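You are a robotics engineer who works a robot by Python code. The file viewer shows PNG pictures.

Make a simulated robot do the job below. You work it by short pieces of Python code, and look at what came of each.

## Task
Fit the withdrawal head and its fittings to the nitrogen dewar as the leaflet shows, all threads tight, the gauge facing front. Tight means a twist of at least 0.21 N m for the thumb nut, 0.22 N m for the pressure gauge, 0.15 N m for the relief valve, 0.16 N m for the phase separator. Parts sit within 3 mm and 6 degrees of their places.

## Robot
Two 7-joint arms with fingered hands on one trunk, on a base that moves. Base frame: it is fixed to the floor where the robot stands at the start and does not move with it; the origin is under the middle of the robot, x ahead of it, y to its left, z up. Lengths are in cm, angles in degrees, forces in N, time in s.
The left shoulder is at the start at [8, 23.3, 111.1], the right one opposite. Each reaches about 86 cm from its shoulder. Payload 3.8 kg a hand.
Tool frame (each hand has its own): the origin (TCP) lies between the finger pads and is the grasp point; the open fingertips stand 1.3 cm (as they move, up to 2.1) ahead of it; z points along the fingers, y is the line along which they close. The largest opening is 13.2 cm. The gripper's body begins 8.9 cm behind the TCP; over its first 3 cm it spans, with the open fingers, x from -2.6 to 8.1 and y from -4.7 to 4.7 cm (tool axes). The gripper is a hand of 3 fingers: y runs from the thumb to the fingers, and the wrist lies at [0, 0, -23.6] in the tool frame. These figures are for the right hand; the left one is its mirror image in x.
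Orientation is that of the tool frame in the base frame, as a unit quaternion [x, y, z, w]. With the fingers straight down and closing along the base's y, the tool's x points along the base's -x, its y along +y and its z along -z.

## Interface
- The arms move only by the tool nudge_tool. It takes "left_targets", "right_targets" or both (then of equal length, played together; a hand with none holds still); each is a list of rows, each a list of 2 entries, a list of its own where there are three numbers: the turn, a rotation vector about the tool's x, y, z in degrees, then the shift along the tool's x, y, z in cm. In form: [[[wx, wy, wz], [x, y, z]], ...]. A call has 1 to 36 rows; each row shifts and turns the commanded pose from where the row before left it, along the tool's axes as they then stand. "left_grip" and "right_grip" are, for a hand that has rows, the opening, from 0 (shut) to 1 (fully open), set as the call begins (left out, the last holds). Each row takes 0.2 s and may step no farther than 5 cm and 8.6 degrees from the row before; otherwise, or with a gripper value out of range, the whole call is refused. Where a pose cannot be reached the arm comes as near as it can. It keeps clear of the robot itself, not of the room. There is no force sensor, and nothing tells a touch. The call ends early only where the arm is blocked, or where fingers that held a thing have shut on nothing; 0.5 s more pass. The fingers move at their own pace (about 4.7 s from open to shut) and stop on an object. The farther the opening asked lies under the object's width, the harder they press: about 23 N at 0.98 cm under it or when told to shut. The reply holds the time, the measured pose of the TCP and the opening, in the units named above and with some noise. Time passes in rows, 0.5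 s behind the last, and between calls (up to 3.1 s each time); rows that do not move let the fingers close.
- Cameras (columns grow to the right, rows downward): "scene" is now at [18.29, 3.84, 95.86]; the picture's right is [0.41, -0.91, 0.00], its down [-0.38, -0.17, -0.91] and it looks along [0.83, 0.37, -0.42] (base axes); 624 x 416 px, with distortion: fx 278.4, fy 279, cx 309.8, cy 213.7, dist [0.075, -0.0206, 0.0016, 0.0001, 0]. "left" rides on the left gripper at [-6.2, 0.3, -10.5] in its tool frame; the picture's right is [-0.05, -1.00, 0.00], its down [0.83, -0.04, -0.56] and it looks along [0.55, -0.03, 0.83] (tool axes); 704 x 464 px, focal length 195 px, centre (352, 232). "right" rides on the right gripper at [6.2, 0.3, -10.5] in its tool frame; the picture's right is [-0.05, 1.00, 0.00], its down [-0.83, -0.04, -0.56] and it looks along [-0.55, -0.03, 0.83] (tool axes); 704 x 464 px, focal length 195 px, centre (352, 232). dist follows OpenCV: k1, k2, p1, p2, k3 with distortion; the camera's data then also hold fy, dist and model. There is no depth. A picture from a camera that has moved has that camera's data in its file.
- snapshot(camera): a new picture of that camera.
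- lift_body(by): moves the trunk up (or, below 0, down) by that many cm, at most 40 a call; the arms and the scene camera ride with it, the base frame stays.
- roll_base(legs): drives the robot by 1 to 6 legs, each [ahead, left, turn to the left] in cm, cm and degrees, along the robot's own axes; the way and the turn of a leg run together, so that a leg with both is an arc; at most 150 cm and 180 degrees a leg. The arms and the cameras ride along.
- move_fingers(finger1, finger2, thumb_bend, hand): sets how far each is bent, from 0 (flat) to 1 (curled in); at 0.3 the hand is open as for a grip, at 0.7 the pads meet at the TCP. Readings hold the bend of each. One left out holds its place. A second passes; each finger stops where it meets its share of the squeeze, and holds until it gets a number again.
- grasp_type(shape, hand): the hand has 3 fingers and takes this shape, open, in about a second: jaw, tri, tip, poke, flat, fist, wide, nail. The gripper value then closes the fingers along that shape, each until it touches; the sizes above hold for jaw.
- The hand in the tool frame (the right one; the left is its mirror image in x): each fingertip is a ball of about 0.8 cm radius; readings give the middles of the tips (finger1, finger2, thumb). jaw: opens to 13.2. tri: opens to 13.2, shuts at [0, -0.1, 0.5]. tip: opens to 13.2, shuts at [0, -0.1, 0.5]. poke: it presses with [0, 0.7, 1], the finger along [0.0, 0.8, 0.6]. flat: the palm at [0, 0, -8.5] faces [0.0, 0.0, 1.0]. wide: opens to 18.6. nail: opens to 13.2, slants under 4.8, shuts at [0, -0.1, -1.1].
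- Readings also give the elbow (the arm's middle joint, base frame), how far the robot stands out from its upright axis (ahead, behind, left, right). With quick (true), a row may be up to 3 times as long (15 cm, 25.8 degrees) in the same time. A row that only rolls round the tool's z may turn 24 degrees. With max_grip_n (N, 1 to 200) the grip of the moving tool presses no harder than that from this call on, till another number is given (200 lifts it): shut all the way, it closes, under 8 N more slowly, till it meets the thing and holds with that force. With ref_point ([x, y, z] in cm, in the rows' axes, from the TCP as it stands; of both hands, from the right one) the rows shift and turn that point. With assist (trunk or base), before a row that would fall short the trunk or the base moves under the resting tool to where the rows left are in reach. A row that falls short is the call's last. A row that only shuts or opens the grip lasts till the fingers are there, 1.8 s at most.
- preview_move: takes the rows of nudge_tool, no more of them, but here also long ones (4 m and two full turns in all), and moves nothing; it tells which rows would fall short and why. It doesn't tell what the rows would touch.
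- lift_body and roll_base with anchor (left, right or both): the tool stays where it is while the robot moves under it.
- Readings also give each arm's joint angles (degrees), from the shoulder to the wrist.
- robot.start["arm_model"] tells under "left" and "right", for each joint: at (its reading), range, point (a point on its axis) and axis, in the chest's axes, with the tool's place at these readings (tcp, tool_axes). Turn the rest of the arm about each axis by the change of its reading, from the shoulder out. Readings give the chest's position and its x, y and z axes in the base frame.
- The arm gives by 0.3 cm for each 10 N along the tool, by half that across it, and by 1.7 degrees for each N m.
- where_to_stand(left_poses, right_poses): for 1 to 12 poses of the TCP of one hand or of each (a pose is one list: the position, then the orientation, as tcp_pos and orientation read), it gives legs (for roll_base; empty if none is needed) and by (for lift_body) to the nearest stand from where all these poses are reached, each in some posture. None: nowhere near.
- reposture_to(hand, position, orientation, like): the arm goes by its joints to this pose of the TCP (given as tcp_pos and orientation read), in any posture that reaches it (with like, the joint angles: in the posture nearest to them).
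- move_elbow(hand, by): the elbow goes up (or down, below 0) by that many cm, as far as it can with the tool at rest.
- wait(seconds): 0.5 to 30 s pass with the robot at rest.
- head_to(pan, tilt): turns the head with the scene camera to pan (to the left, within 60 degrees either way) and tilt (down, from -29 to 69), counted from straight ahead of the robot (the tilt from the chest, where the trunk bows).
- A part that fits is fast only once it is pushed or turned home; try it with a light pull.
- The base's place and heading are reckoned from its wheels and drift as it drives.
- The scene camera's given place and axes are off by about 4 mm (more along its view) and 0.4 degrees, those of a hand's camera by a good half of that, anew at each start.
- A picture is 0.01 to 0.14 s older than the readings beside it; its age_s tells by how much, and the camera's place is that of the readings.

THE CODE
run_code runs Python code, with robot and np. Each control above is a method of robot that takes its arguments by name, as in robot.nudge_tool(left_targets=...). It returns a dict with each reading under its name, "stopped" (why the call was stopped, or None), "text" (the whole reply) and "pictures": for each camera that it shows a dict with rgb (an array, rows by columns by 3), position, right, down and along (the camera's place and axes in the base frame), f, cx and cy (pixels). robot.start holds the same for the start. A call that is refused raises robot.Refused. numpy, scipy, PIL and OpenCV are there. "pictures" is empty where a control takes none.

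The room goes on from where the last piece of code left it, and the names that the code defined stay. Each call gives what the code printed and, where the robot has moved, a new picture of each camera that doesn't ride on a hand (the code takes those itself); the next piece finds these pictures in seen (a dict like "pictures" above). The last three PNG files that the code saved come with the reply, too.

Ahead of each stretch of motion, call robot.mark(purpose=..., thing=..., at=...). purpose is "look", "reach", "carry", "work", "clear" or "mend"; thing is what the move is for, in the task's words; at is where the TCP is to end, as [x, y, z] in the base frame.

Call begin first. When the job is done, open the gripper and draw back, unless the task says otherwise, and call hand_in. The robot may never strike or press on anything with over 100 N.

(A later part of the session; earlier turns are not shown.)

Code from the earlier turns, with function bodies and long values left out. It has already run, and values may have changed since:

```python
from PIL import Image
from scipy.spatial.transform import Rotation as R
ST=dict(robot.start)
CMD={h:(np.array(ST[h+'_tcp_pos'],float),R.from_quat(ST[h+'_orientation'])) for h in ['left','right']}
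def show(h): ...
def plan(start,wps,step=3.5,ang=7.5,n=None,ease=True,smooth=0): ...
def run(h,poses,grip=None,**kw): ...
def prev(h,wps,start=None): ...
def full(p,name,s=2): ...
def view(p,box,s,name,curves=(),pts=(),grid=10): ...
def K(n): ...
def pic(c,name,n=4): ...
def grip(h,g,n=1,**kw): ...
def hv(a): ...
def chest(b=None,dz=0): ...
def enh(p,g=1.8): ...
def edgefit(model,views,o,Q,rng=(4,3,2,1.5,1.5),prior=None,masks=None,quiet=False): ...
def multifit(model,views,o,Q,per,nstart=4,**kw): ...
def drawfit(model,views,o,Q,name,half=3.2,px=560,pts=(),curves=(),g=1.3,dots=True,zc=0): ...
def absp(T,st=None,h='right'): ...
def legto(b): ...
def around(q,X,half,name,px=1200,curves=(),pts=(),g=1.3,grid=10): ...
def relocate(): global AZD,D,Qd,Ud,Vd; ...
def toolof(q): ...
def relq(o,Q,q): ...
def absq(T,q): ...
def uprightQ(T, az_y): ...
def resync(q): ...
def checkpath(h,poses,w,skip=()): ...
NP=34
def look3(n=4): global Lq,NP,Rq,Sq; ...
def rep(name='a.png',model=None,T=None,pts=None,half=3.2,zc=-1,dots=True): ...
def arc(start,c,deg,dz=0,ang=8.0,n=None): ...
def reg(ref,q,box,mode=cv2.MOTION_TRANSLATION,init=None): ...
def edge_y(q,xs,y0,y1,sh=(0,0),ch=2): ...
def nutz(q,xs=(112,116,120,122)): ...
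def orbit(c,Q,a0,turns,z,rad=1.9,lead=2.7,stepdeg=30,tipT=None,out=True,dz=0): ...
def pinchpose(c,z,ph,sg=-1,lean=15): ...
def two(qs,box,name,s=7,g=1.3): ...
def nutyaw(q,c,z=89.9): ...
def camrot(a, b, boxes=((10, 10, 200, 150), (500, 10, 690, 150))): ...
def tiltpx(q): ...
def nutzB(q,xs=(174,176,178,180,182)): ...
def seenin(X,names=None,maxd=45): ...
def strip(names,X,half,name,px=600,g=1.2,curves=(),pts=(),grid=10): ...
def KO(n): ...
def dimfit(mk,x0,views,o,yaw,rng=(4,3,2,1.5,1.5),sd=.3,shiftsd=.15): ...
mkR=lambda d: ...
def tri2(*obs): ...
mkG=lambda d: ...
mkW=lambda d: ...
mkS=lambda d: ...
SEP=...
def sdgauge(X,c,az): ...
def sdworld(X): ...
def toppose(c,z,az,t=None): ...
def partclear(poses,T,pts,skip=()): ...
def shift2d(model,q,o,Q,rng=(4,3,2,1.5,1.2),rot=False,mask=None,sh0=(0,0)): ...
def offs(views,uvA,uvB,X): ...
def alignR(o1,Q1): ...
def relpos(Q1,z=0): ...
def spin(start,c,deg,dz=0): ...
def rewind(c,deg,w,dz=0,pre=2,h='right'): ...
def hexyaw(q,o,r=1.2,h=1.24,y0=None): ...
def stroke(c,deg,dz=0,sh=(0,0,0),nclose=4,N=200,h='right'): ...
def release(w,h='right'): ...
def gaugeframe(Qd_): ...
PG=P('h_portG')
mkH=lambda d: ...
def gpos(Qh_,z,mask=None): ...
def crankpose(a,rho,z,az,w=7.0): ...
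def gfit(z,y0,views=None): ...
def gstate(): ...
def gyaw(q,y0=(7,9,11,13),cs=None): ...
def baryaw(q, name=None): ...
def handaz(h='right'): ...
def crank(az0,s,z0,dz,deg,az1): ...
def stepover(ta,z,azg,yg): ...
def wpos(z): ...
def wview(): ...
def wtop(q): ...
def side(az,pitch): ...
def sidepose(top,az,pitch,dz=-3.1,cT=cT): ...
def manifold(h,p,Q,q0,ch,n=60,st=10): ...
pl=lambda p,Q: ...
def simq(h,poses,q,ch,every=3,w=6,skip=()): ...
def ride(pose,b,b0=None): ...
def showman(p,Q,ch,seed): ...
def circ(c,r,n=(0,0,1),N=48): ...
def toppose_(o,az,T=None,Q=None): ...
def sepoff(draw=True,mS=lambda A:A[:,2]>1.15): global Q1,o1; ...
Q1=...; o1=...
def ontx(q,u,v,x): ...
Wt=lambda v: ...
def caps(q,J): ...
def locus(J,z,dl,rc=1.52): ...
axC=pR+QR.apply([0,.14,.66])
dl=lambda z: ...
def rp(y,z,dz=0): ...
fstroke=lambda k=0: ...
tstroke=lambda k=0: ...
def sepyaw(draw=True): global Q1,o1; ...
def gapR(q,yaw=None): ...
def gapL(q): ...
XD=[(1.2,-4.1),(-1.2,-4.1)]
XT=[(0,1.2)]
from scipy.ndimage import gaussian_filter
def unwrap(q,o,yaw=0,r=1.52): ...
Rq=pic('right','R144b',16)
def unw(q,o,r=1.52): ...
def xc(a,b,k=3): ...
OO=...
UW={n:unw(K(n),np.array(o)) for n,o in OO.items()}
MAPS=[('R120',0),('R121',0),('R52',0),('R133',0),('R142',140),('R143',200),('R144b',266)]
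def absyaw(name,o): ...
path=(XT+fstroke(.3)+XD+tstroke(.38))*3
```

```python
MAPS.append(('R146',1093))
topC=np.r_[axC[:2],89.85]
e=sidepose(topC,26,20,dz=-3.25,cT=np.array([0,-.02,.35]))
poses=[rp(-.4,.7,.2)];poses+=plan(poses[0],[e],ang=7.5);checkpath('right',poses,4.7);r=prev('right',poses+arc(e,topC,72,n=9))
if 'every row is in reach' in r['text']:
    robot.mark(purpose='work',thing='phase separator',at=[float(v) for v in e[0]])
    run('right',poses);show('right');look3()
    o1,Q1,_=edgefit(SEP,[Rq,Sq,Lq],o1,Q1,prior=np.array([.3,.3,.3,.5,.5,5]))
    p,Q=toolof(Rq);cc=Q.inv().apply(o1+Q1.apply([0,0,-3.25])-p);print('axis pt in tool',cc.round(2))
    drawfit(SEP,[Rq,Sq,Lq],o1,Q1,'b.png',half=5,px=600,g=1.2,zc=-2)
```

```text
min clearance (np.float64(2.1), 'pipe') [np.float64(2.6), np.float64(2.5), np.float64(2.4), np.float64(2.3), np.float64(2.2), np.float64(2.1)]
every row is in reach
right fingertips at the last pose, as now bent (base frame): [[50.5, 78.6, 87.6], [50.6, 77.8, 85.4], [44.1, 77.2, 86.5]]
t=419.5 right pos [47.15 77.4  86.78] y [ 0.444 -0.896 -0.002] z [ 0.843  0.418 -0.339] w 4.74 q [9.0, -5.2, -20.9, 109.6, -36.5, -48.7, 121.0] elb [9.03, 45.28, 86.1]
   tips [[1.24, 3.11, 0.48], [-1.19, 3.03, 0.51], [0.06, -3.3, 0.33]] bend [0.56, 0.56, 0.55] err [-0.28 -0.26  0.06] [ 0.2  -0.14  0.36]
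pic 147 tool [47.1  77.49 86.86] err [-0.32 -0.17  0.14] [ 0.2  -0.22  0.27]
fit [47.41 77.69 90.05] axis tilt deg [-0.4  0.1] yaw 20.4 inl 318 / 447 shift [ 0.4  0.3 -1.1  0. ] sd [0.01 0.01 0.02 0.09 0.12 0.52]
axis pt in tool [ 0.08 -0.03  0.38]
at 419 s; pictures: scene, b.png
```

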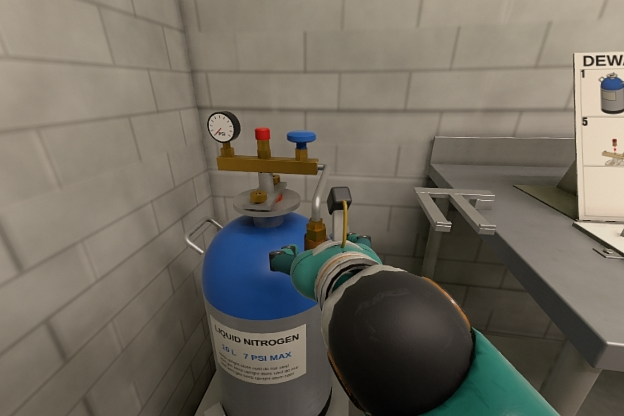

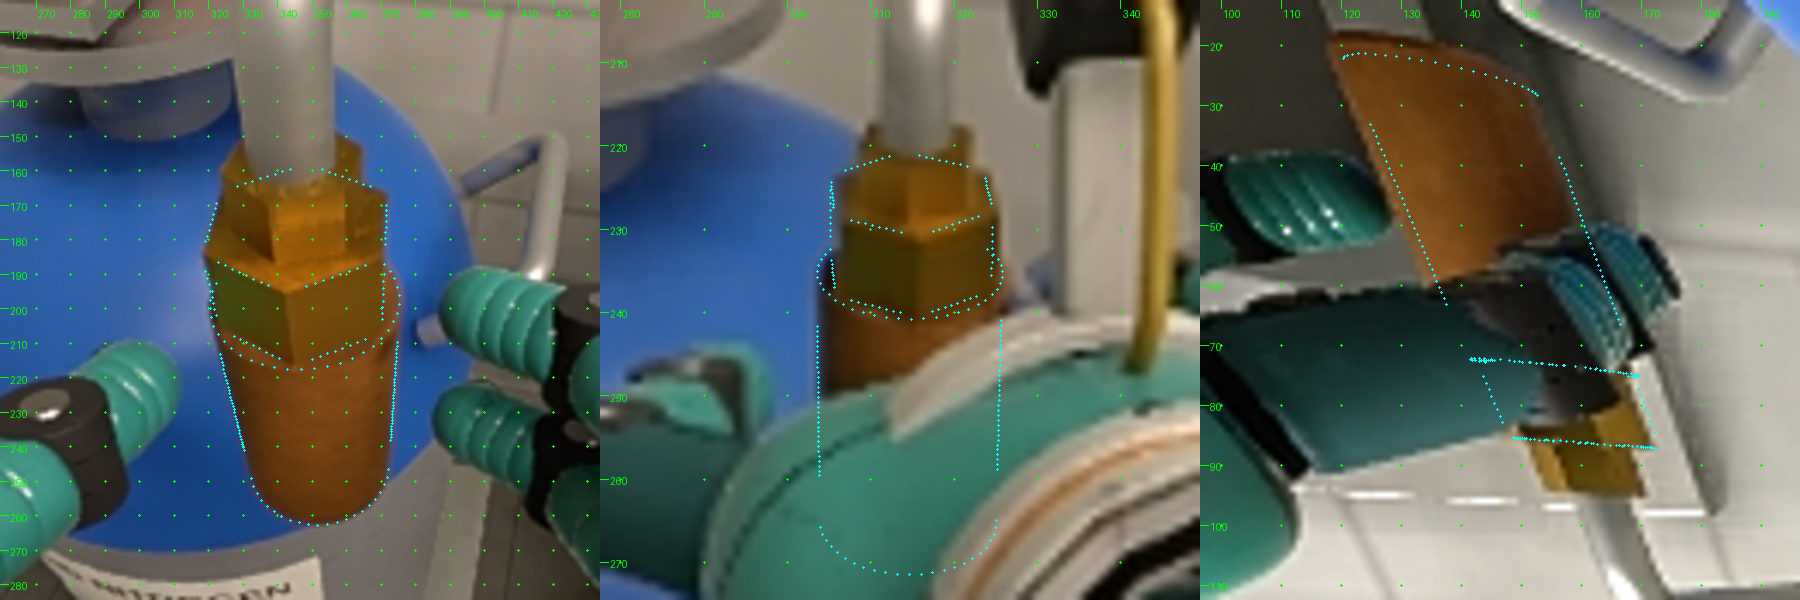

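```python
p,Q=CMD['right'];cS=p+Q.apply([.08,-.02,.40])
a=[[p,Q]]*7;a+=arc(a[-1],cS,4,n=1);a+=arc(a[-1],cS,42,.02,n=6);a+=arc(a[-1],cS,18,n=4)
robot.mark(purpose='work',thing='phase separator',at=[float(v) for v in a[-1][0]])
run('right',a,grip=0,max_grip_n=200);show('right');look3(8)
p,Q=toolof(Rq);o1=p+Q.apply(cc)+[0,0,3.25]
o1,Q1=multifit(SEP,[Rq],o1,R.identity(),60,nstart=6,prior=np.array([.3,.3,.3,.3,.3,50]));print(Q.inv().apply(o1+Q1.apply([0,0,-3.25])-p).round(2),absyaw(f'R{NP-1}',o1),gapL(Lq))
drawfit(SEP,[Rq,Sq,Lq],o1,Q1,'b.png',half=5,px=600,g=1.2,zc=-2)
```

```text
t=424.5 right pos [47.82 76.72 86.85] y [ 1.    -0.013 -0.001] z [ 0.012  0.94  -0.342] w 2.76 q [68.3, 62.5, -95.1, 93.7, 49.4, 19.1, 114.4] elb [40.15, 32.07, 113.21]
   tips [[1.24, 2.01, 0.39], [-1.19, 1.78, 0.36], [-0.06, -2.15, 0.28]] bend [0.63, 0.65, 0.62] err [ 0.02 -0.73  0.11] [ 0.01  0.04 -0.76]
pic 148 tool [47.92 76.63 86.74] err [ 0.12 -0.82  0.  ] [ 0.05  0.14 -0.78]
fit [47.76 77.18 90.04] axis tilt deg [-0.4  0.1] yaw 67.7 inl 117 / 137 shift [] sd [0.01 0.02 0.02 0.13 0.09 0.81]
[ 0.23 -0.14  0.5 ] [(7.0, 0.56, 60.0), (1.5, 0.12, 8.0), (1.2, 0.1, 328.0), (1.2, 0.1, 130.0)] (np.float64(22.0), 13, 103)
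at 424 s; pictures: scene, b.png
```

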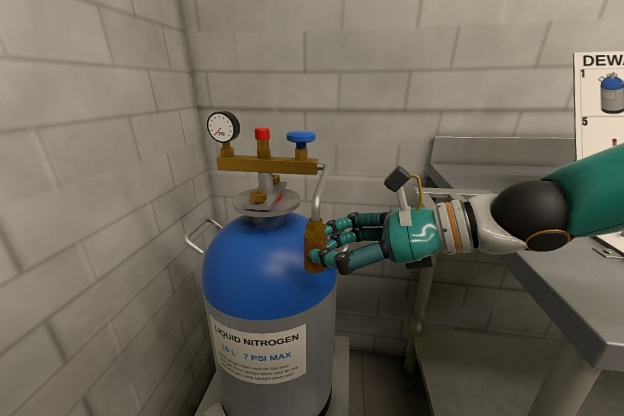

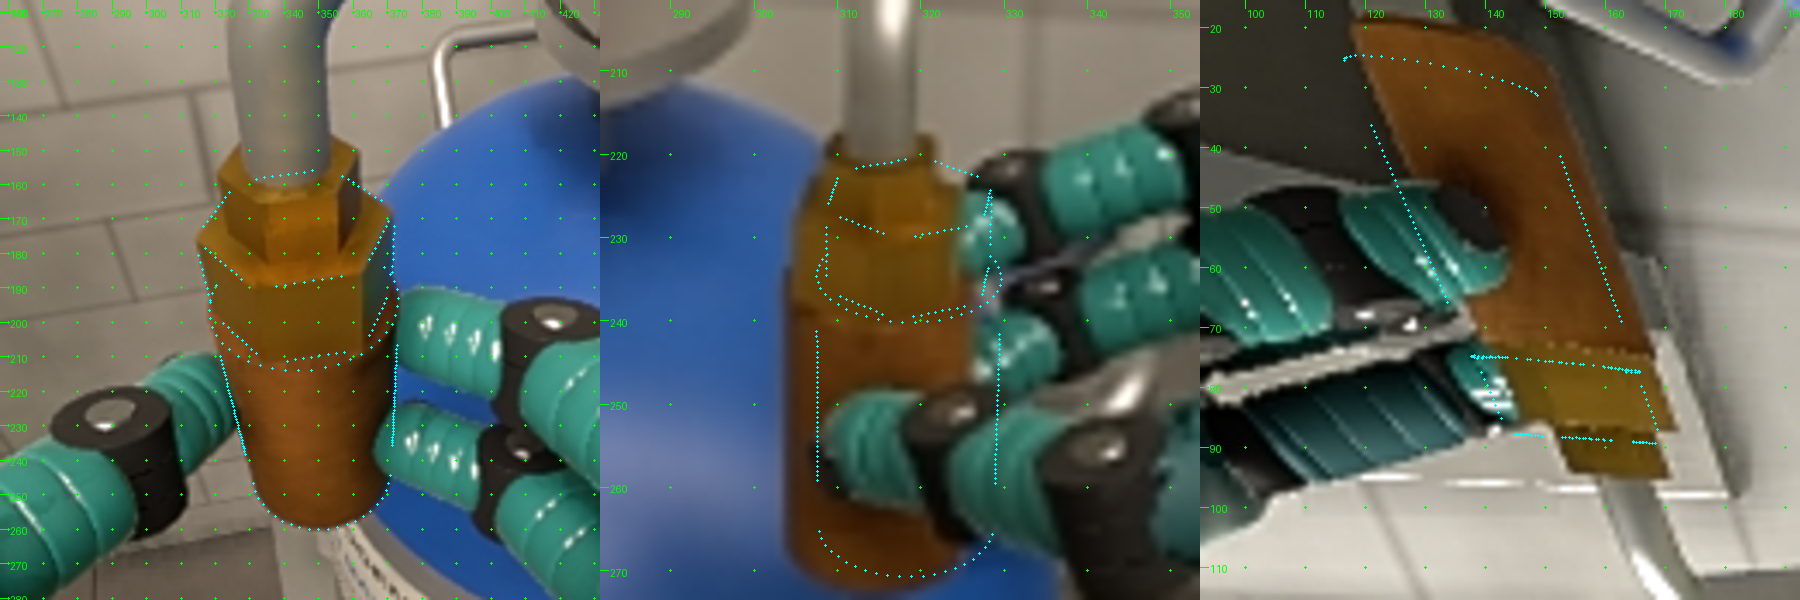

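```python
Ra=pic('right','R148b',16);pa,Qa=toolof(Ra);qa=np.array(ST['right_joint angles'])
p,Q=CMD['right'];ret=p-hv(75)*13+[0,0,7]
robot.mark(purpose='clear',thing='phase separator',at=[float(v) for v in ret])
grip('right',5.6/13.2,1);look3(16);pb,Qb=toolof(Rq)
print('spring back',(pb-pa).round(2),(Qb*Qa.inv()).as_rotvec(degrees=True).round(2),'dq',(np.array(ST['right_joint angles'])-qa).round(1),'cam',camrot(Ra,Rq,boxes=((10,10,150,150),(150,10,290,150))))
o1,Q1=multifit(SEP,[Rq],o1,R.identity(),60,nstart=6,prior=np.array([.3,.3,.3,.3,.3,50]))
drawfit(SEP,[Rq,Sq,Lq],o1,Q1,'b.png',half=5,px=600,g=1.2,zc=-2,dots=False);full(enh(Rq,1.2),'a.png',2)
```

```text
t=425.8 right pos [47.33 77.28 86.72] y [ 1.     0.001 -0.001] z [-0.001  0.94  -0.342] w 5.64 q [69.0, 61.9, -95.8, 93.4, 48.5, 19.5, 115.3] elb [40.43, 32.86, 113.46]
   tips [[1.18, 3.62, 0.47], [-1.22, 3.7, 0.52], [-0.02, -3.74, 0.43]] bend [0.53, 0.53, 0.53] err [-0.47 -0.17 -0.02] [0.01 0.07 0.05]
pic 149 tool [47.53 77.23 86.72] err [-0.28 -0.22 -0.02] [ 0.07 -0.03  0.12]
spring back [-0.39  0.6  -0.03] [ 0.02 -0.17  0.9 ] dq [ 0.7 -0.6 -0.7 -0.3 -0.9  0.4  0.9] cam [-0.01  0.05  0.95]
fit [47.73 77.38 90.02] axis tilt deg [-0.6  0. ] yaw 7.6 inl 171 / 184 shift [] sd [0.   0.02 0.02 0.13 0.07 0.76]
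at 426 s; pictures: scene, b.png, a.png
```

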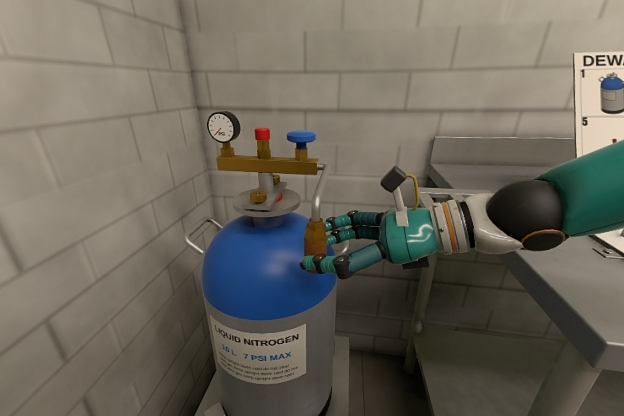

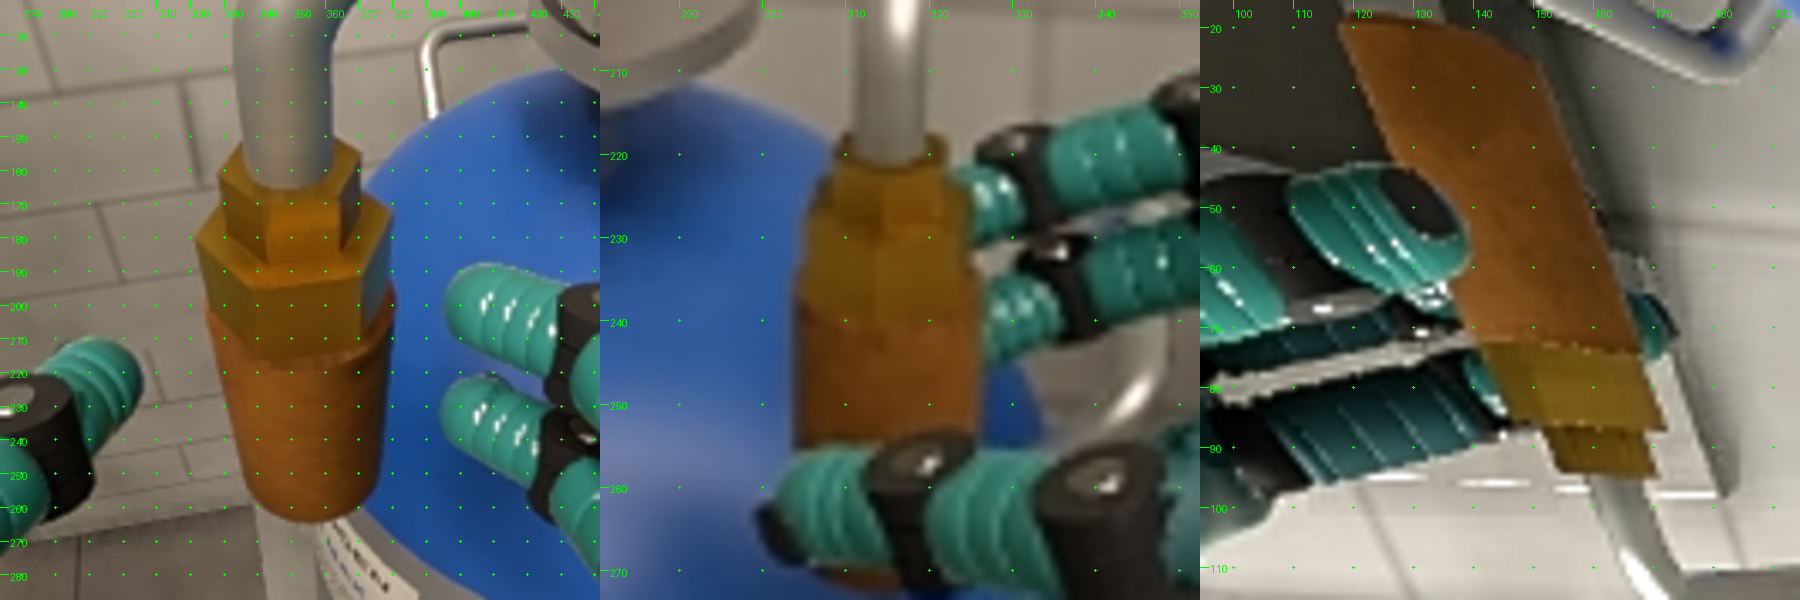

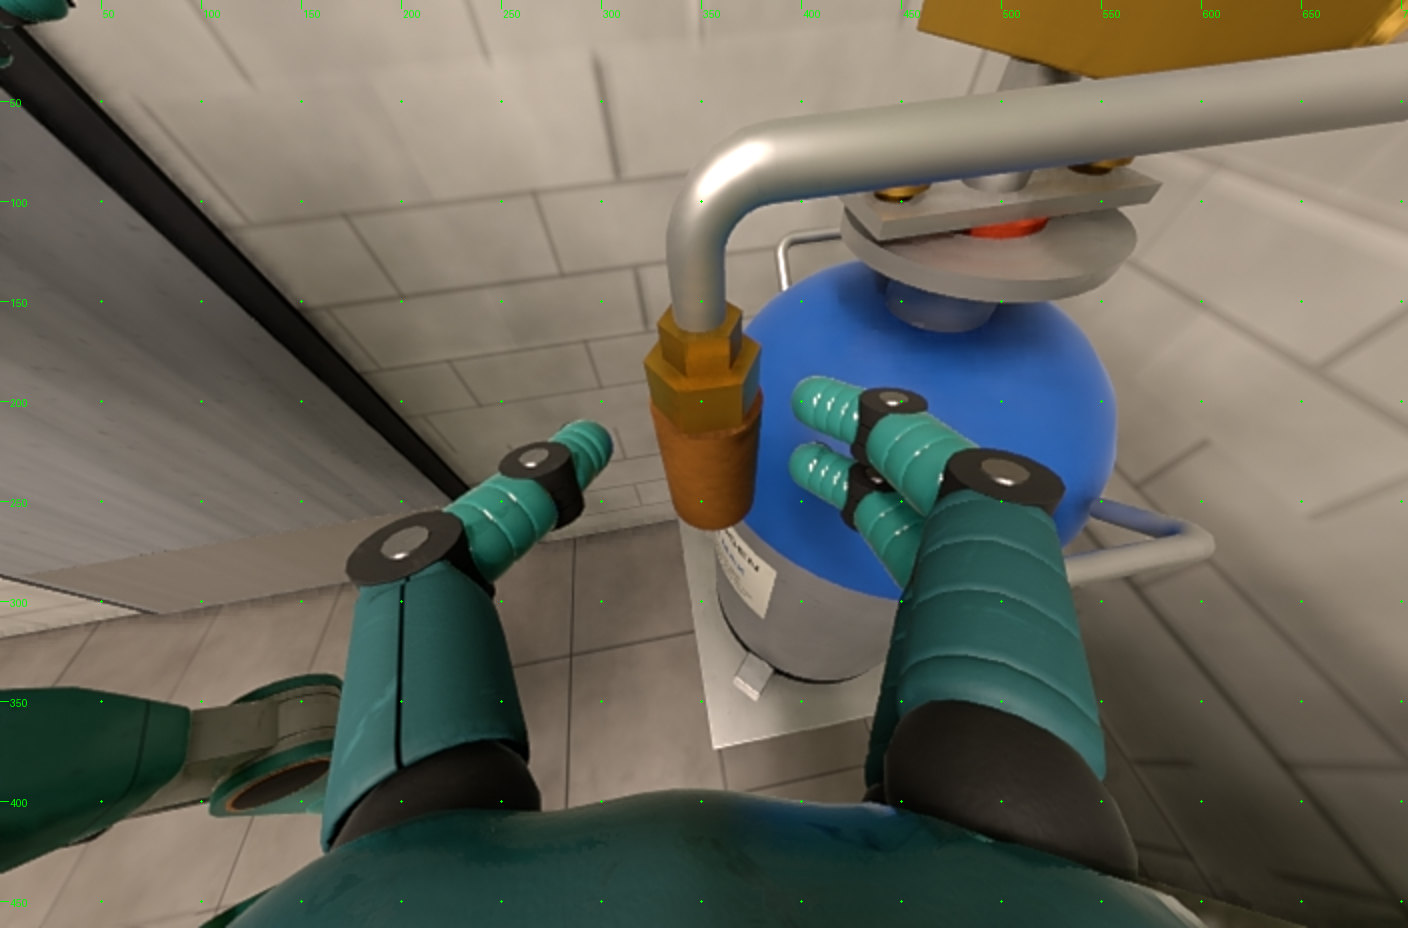

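```python
p,Q=CMD['right']
wps=[(p-Q.apply([0,0,4.5])+[0,0,.5],Q),(np.array([38,62,97.]),side(62,15))]
poses=plan(CMD['right'],wps,step=2.8,ang=6,smooth=1);checkpath('right',poses,10);r=prev('right',poses)
simq('right',poses,np.array(ST['right_joint angles']),chest(),every=2,w=10)
if 'every row is in reach' in r['text']:
    robot.mark(purpose='clear',thing='phase separator',at=[float(v) for v in wps[-1][0]])
    run('right',poses,grip=10/13.2);show('right');look3(8)
    view(enh(Sq,1.2),(170,95,370,295),6,'a.png',grid=50);full(enh(Rq,1.2),'b.png',2)
    Image.fromarray(Lq['rgb'][0:170,90:370]).rotate(180).resize((280*5,170*5),Image.LANCZOS).save('c.png')
    print('dewar shift px',reg(K('S131'),Sq,(200,105,320,175)),reg(K('S131'),Sq,(205,320,300,390)),'wall',reg(K('S131'),Sq,(60,20,250,100)))
```

```text
min clearance (np.float64(4.0), 'pipe') [np.float64(4.0), np.float64(4.0), np.float64(5.0), np.float64(6.2), np.float64(7.8), np.float64(9.4), np.float64(11.1), np.float64(12.5), np.float64(12.7)]
right hand would fall short: row 9 (row 9: joint 4 at its end (1 is at the shoulder); short by 0.3 cm and 0.0 degrees; the last pose is in reach with the trunk moved by -40.0 cm; with assist the robot looks for a place from which the rows are in reach)
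right fingertips at the last pose, as now bent (base frame): [[41.3, 60.7, 97.9], [41.1, 60.1, 95.6], [34.6, 63.8, 96.8]]
   1 True [47. 74. 89.] [ 70.  68. -98.  98.  47.  21. 117.] elb [ 44.  24. 116.] m 46.0 (np.float64(4.0), 'pipe')
   3 True [45. 70. 91.] [ 47.  77. -70. 114.  66.   8.  92.] elb [ 38.  17. 113.] m 30.0 (np.float64(6.2), 'pipe')
   5 True [42. 66. 94.] [  5.  61. -20. 128.  55. -19.  89.] elb [ 26.  14. 101.] m 16.0 (np.float64(9.4), 'fork')
   7 True [39. 63. 96.] [-10.  50.  -7. 141.  39. -30.  97.] elb [18. 14. 97.] m 3.0 (np.float64(12.5), 'table')
   8 True [38. 62. 97.] [-13.  48.  -4. 144.  37. -31.  98.] elb [16. 14. 97.] m -0.0 (np.float64(12.7), 'table')
at 426 s; pictures: scene
```

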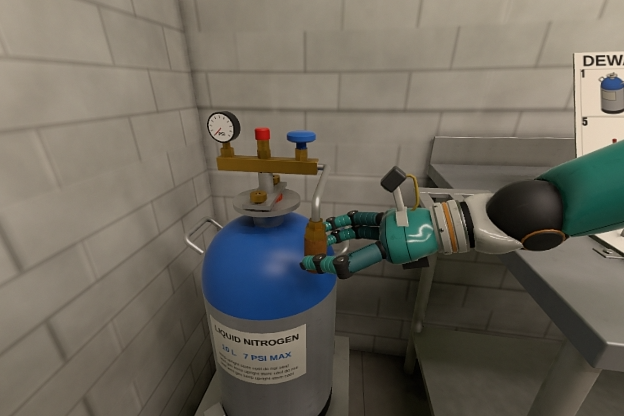

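```python
p,Q=CMD['right']
wps=[(p-Q.apply([0,0,4.5])+[0,0,.5],Q),(np.array([45,59,99.]),Q)]
poses=plan(CMD['right'],wps,step=2.8,ang=6,smooth=1);checkpath('right',poses,10);r=prev('right',poses)
simq('right',poses,np.array(ST['right_joint angles']),chest(),every=2,w=10)
if 'every row is in reach' in r['text']:
    robot.mark(purpose='clear',thing='phase separator',at=[float(v) for v in wps[-1][0]])
    run('right',poses,grip=10/13.2);show('right');look3(8)
    view(enh(Sq,1.2),(170,95,370,295),6,'a.png',grid=50);full(enh(Rq,1.2),'b.png',2)
    Image.fromarray(Lq['rgb'][0:170,90:370].astype(np.uint8)).rotate(180).resize((280*5,170*5),Image.LANCZOS).save('c.png')
    print('dewar shift px',reg(K('S131'),Sq,(200,105,320,175)),reg(K('S131'),Sq,(205,320,300,390)),'wall',reg(K('S131'),Sq,(60,20,250,100)))
```

```text
min clearance (np.float64(4.0), 'pipe') [np.float64(4.0), np.float64(4.0), np.float64(4.7), np.float64(4.6), np.float64(5.0), np.float64(5.6), np.float64(6.6), np.float64(7.8), np.float64(9.1), np.float64(10.0)]
every row is in reach
right fingertips at the last pose, as now bent (base frame): [[48.3, 59.6, 99.9], [48.4, 58.8, 97.6], [41.0, 59.1, 98.8]]
   1 True [48. 74. 88.] [ 71.  68. -98.  97.  47.  22. 117.] elb [ 44.  24. 115.] m 47.0 (np.float64(4.0), 'pipe')
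   3 True [47. 70. 91.] [  73.   76. -101.  104.   45.   23.  119.] elb [ 42.  21. 119.] m 40.0 (np.float64(4.6), 'fork')
   5 True [46. 66. 94.] [  76.   85. -104.  110.   41.   26.  123.] elb [ 40.  18. 122.] m 34.0 (np.float64(5.6), 'fork')
   7 True [46. 62. 97.] [  81.   93. -109.  115.   35.   29.  129.] elb [ 36.  16. 125.] m 29.0 (np.float64(7.8), 'fork')
   9 True [45. 59. 99.] [  84.  100. -112.  117.   28.   32.  135.] elb [ 34.  14. 126.] m 27.0 (np.float64(10.0), 'fork')
t=428.4 right pos [44.67 58.8  99.03] y [ 1.     0.001 -0.001] z [-0.001  0.94  -0.342] w 9.8 q [82.6, 100.6, -109.9, 117.7, 27.3, 31.3, 135.5] elb [31.26, 17.76, 126.1]
   tips [[1.19, 5.69, 0.54], [-1.17, 5.82, 0.48], [-0.03, -5.86, 0.36]] bend [0.4, 0.4, 0.4] err [-0.33 -0.2   0.03] [0.01 0.07 0.05]
pic 150 tool [44.79 58.69 99.05] err [-0.21 -0.31  0.05] [-0.03  0.08  0.04]
dewar shift px [-0.028 -0.188] [-0.012 -0.171] wall [-0.046 -0.256]
at 428 s; pictures: scene, a.png, b.png, c.png
```

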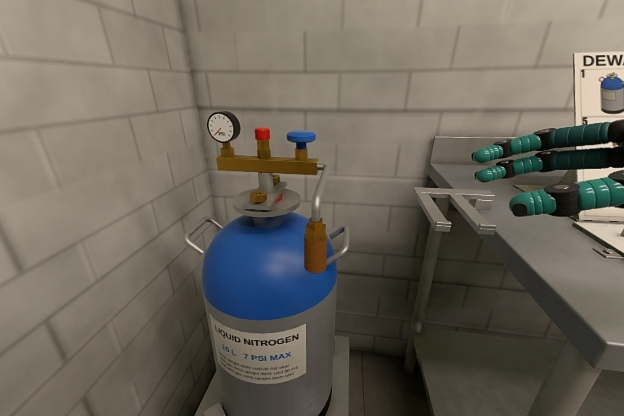

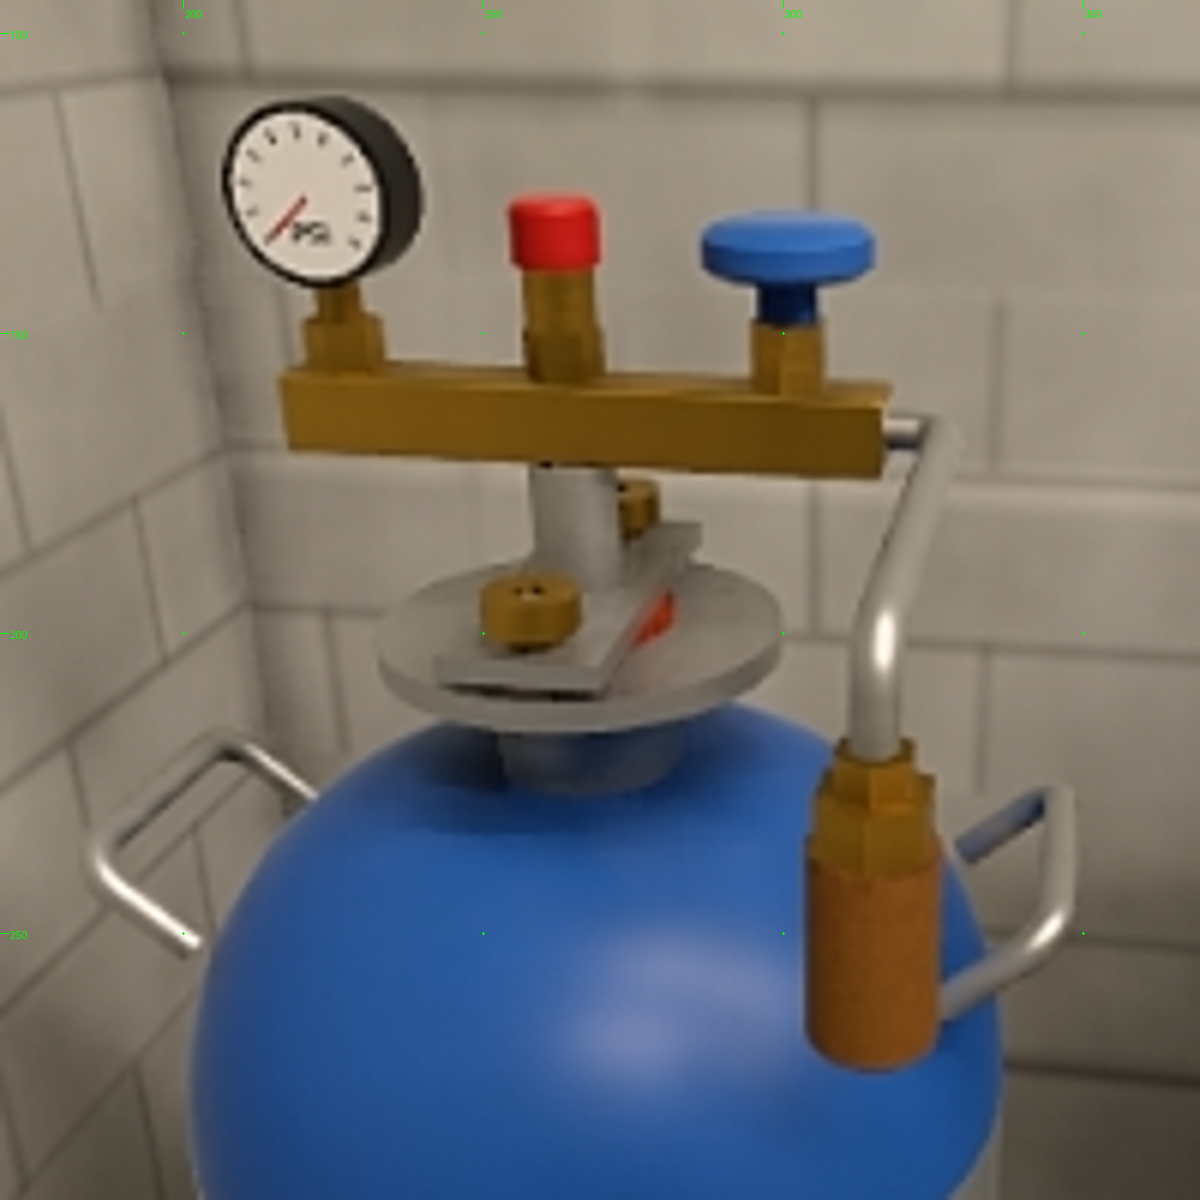

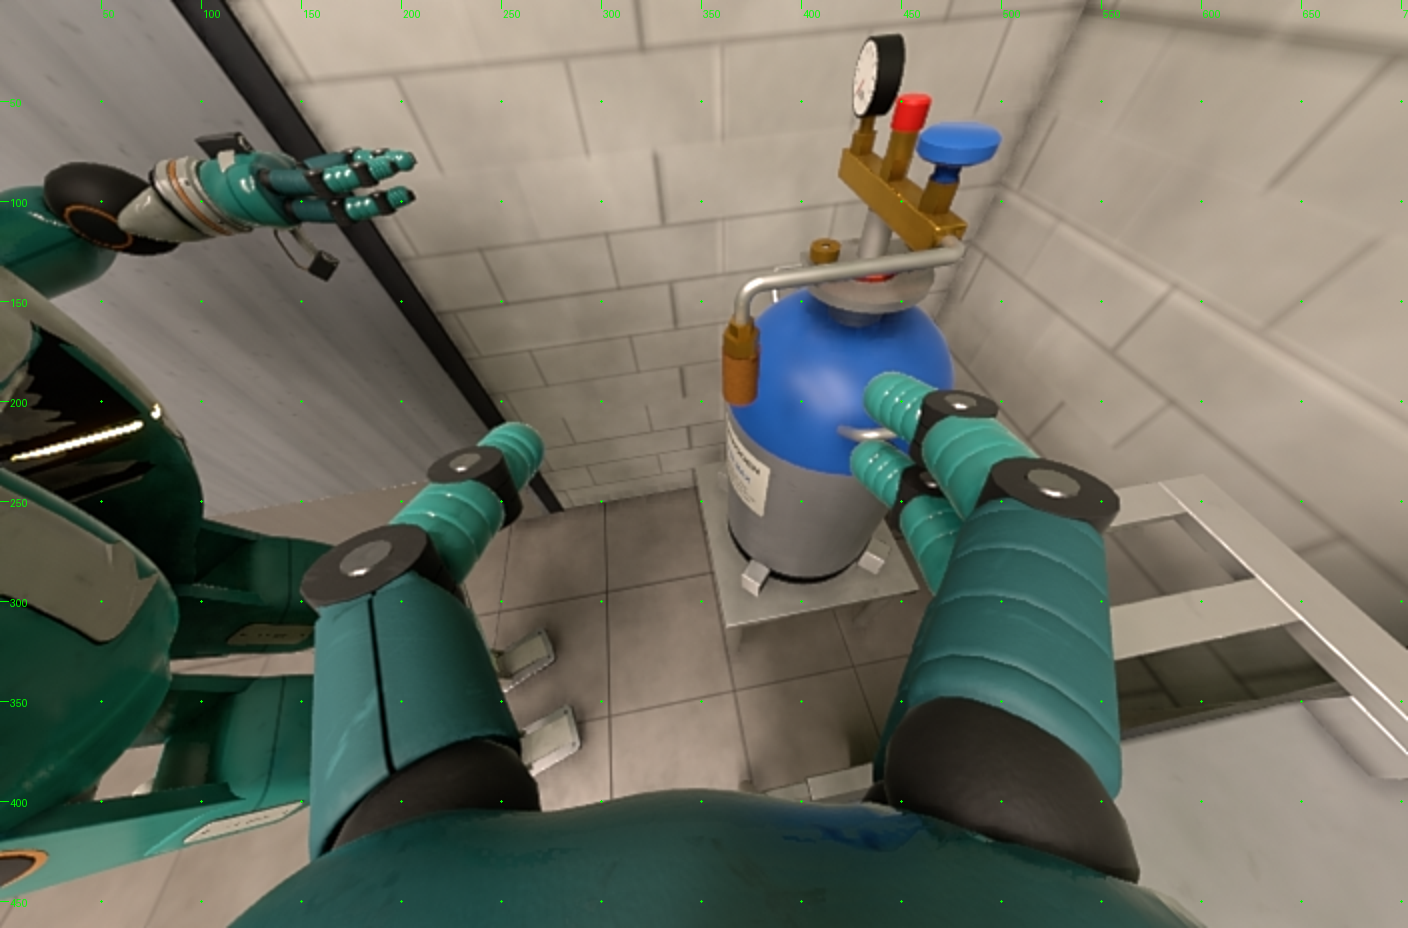

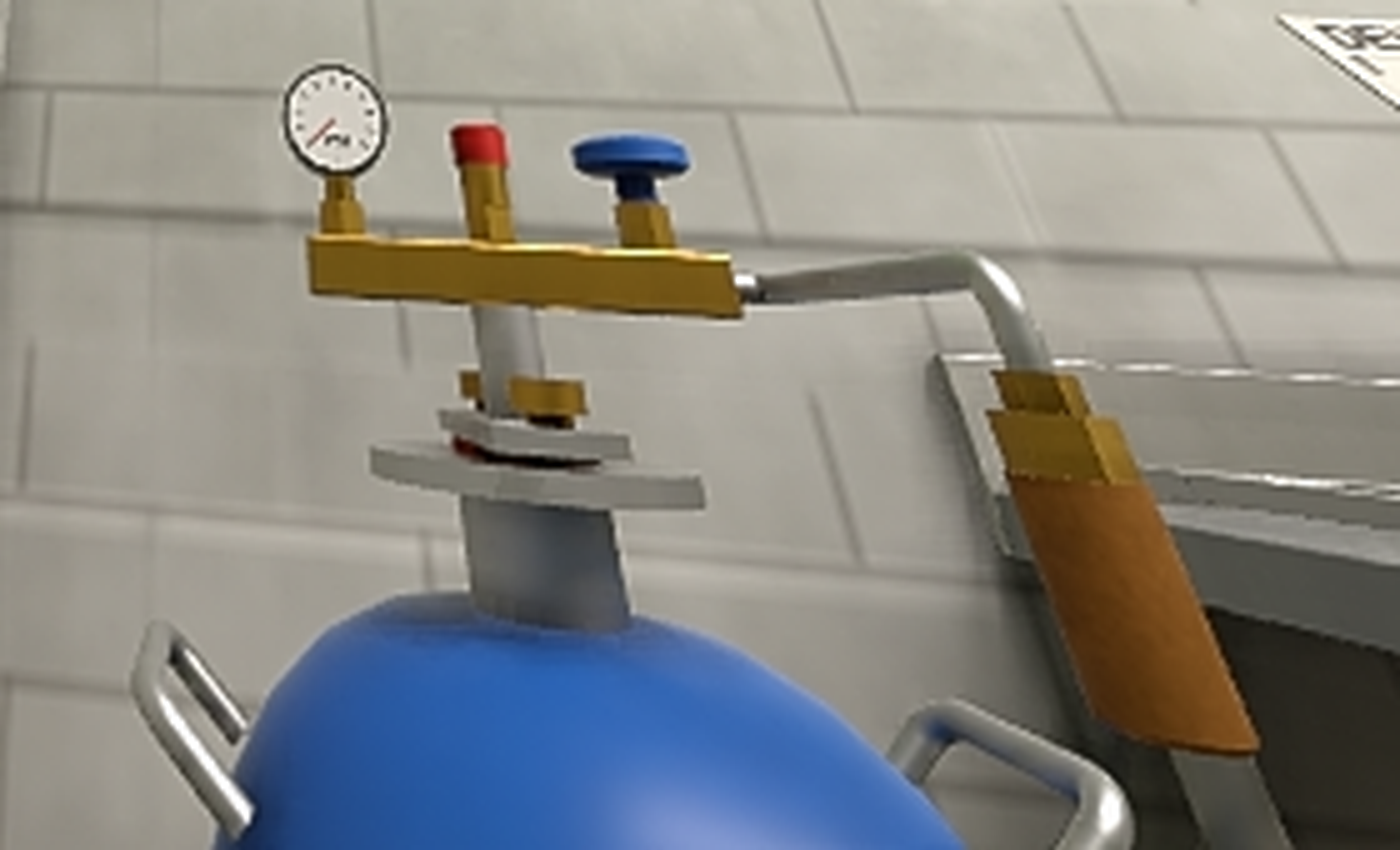

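```python
ims=[]
for n,box in(('R136',(210,20,330,120)),('R149',(410,60,600,160)),('R146',(330,110,390,160))):
    s=560/(box[3]-box[1]);ims.append(view(enh(K(n),1.5),box,min(s,700/(box[2]-box[0])),'a.png',grid=50))
im=Image.new('RGB',(sum(i.width for i in ims),max(i.height for i in ims)));x=0
for i in ims:im.paste(i,(x,0));x+=i.width
im.save('a.png')
c=PG*[1,1,0]+[0,0,100.4];print('left camera looks at the gauge along az',np.degrees(np.arctan2(*(c-Lq['position'])[1::-1])).round(1))
strip([Lq,Sq,Rq],c-[0,0,1.5],5,'b.png',px=560,grid=50)
print('gauge moved px since the base stopped',reg(K('S131'),Sq,(203,105,245,150))-reg(K('S131'),Sq,(245,120,320,175)))
```

```text
left camera looks at the gauge along az 2.9
gauge moved px since the base stopped [-0.024 -0.099]
at 428 s; pictures: b.png
```

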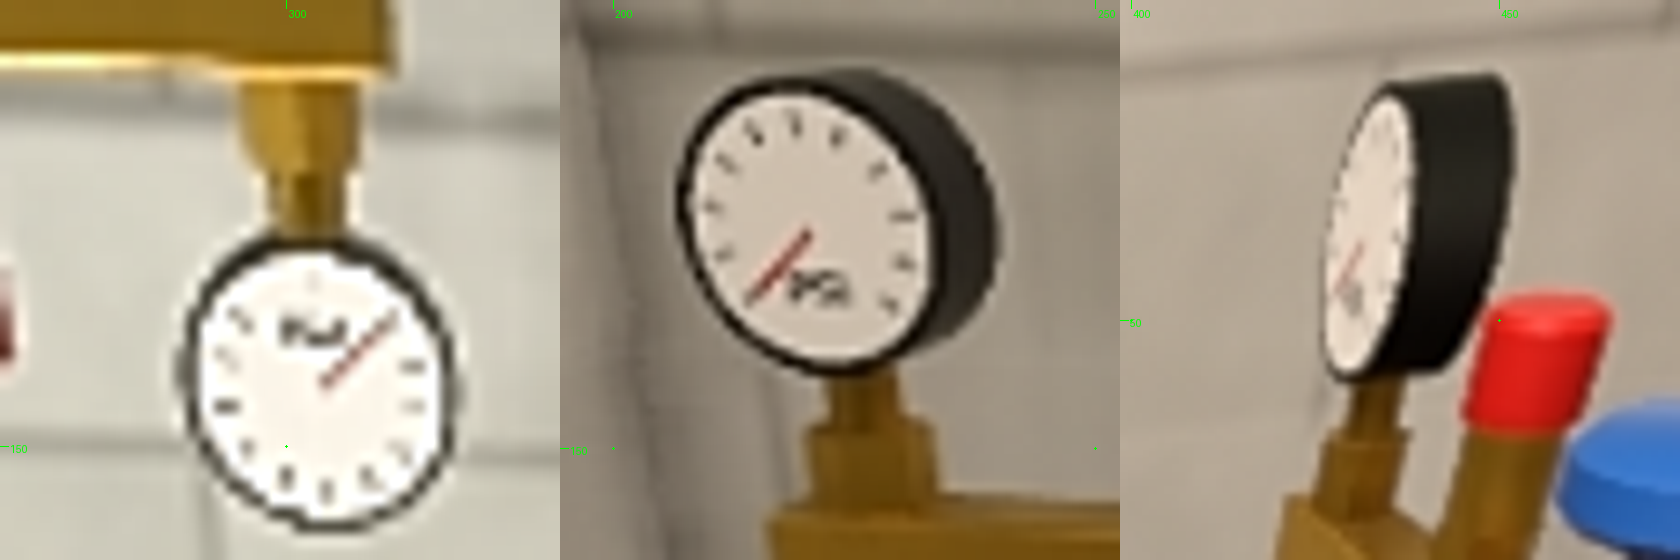

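```python
im.resize((im.width*4//5,im.height*4//5)).save('nuts.png')
```

```text
at 428 s; pictures: nuts.png
```

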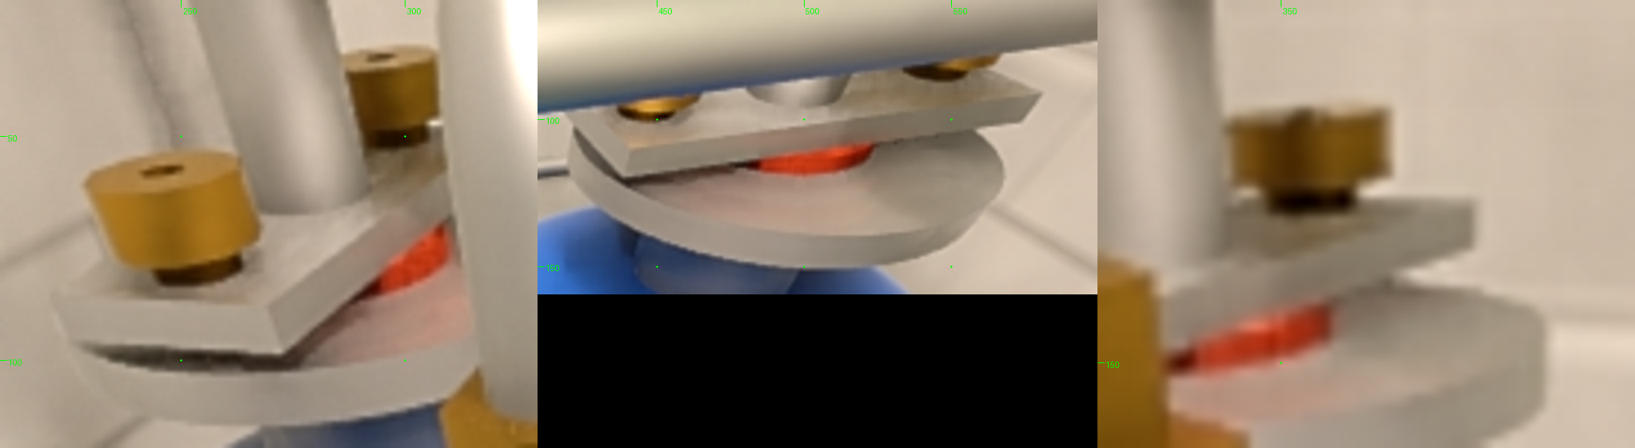

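Request:
hand_in()

```text
Handed in.
```

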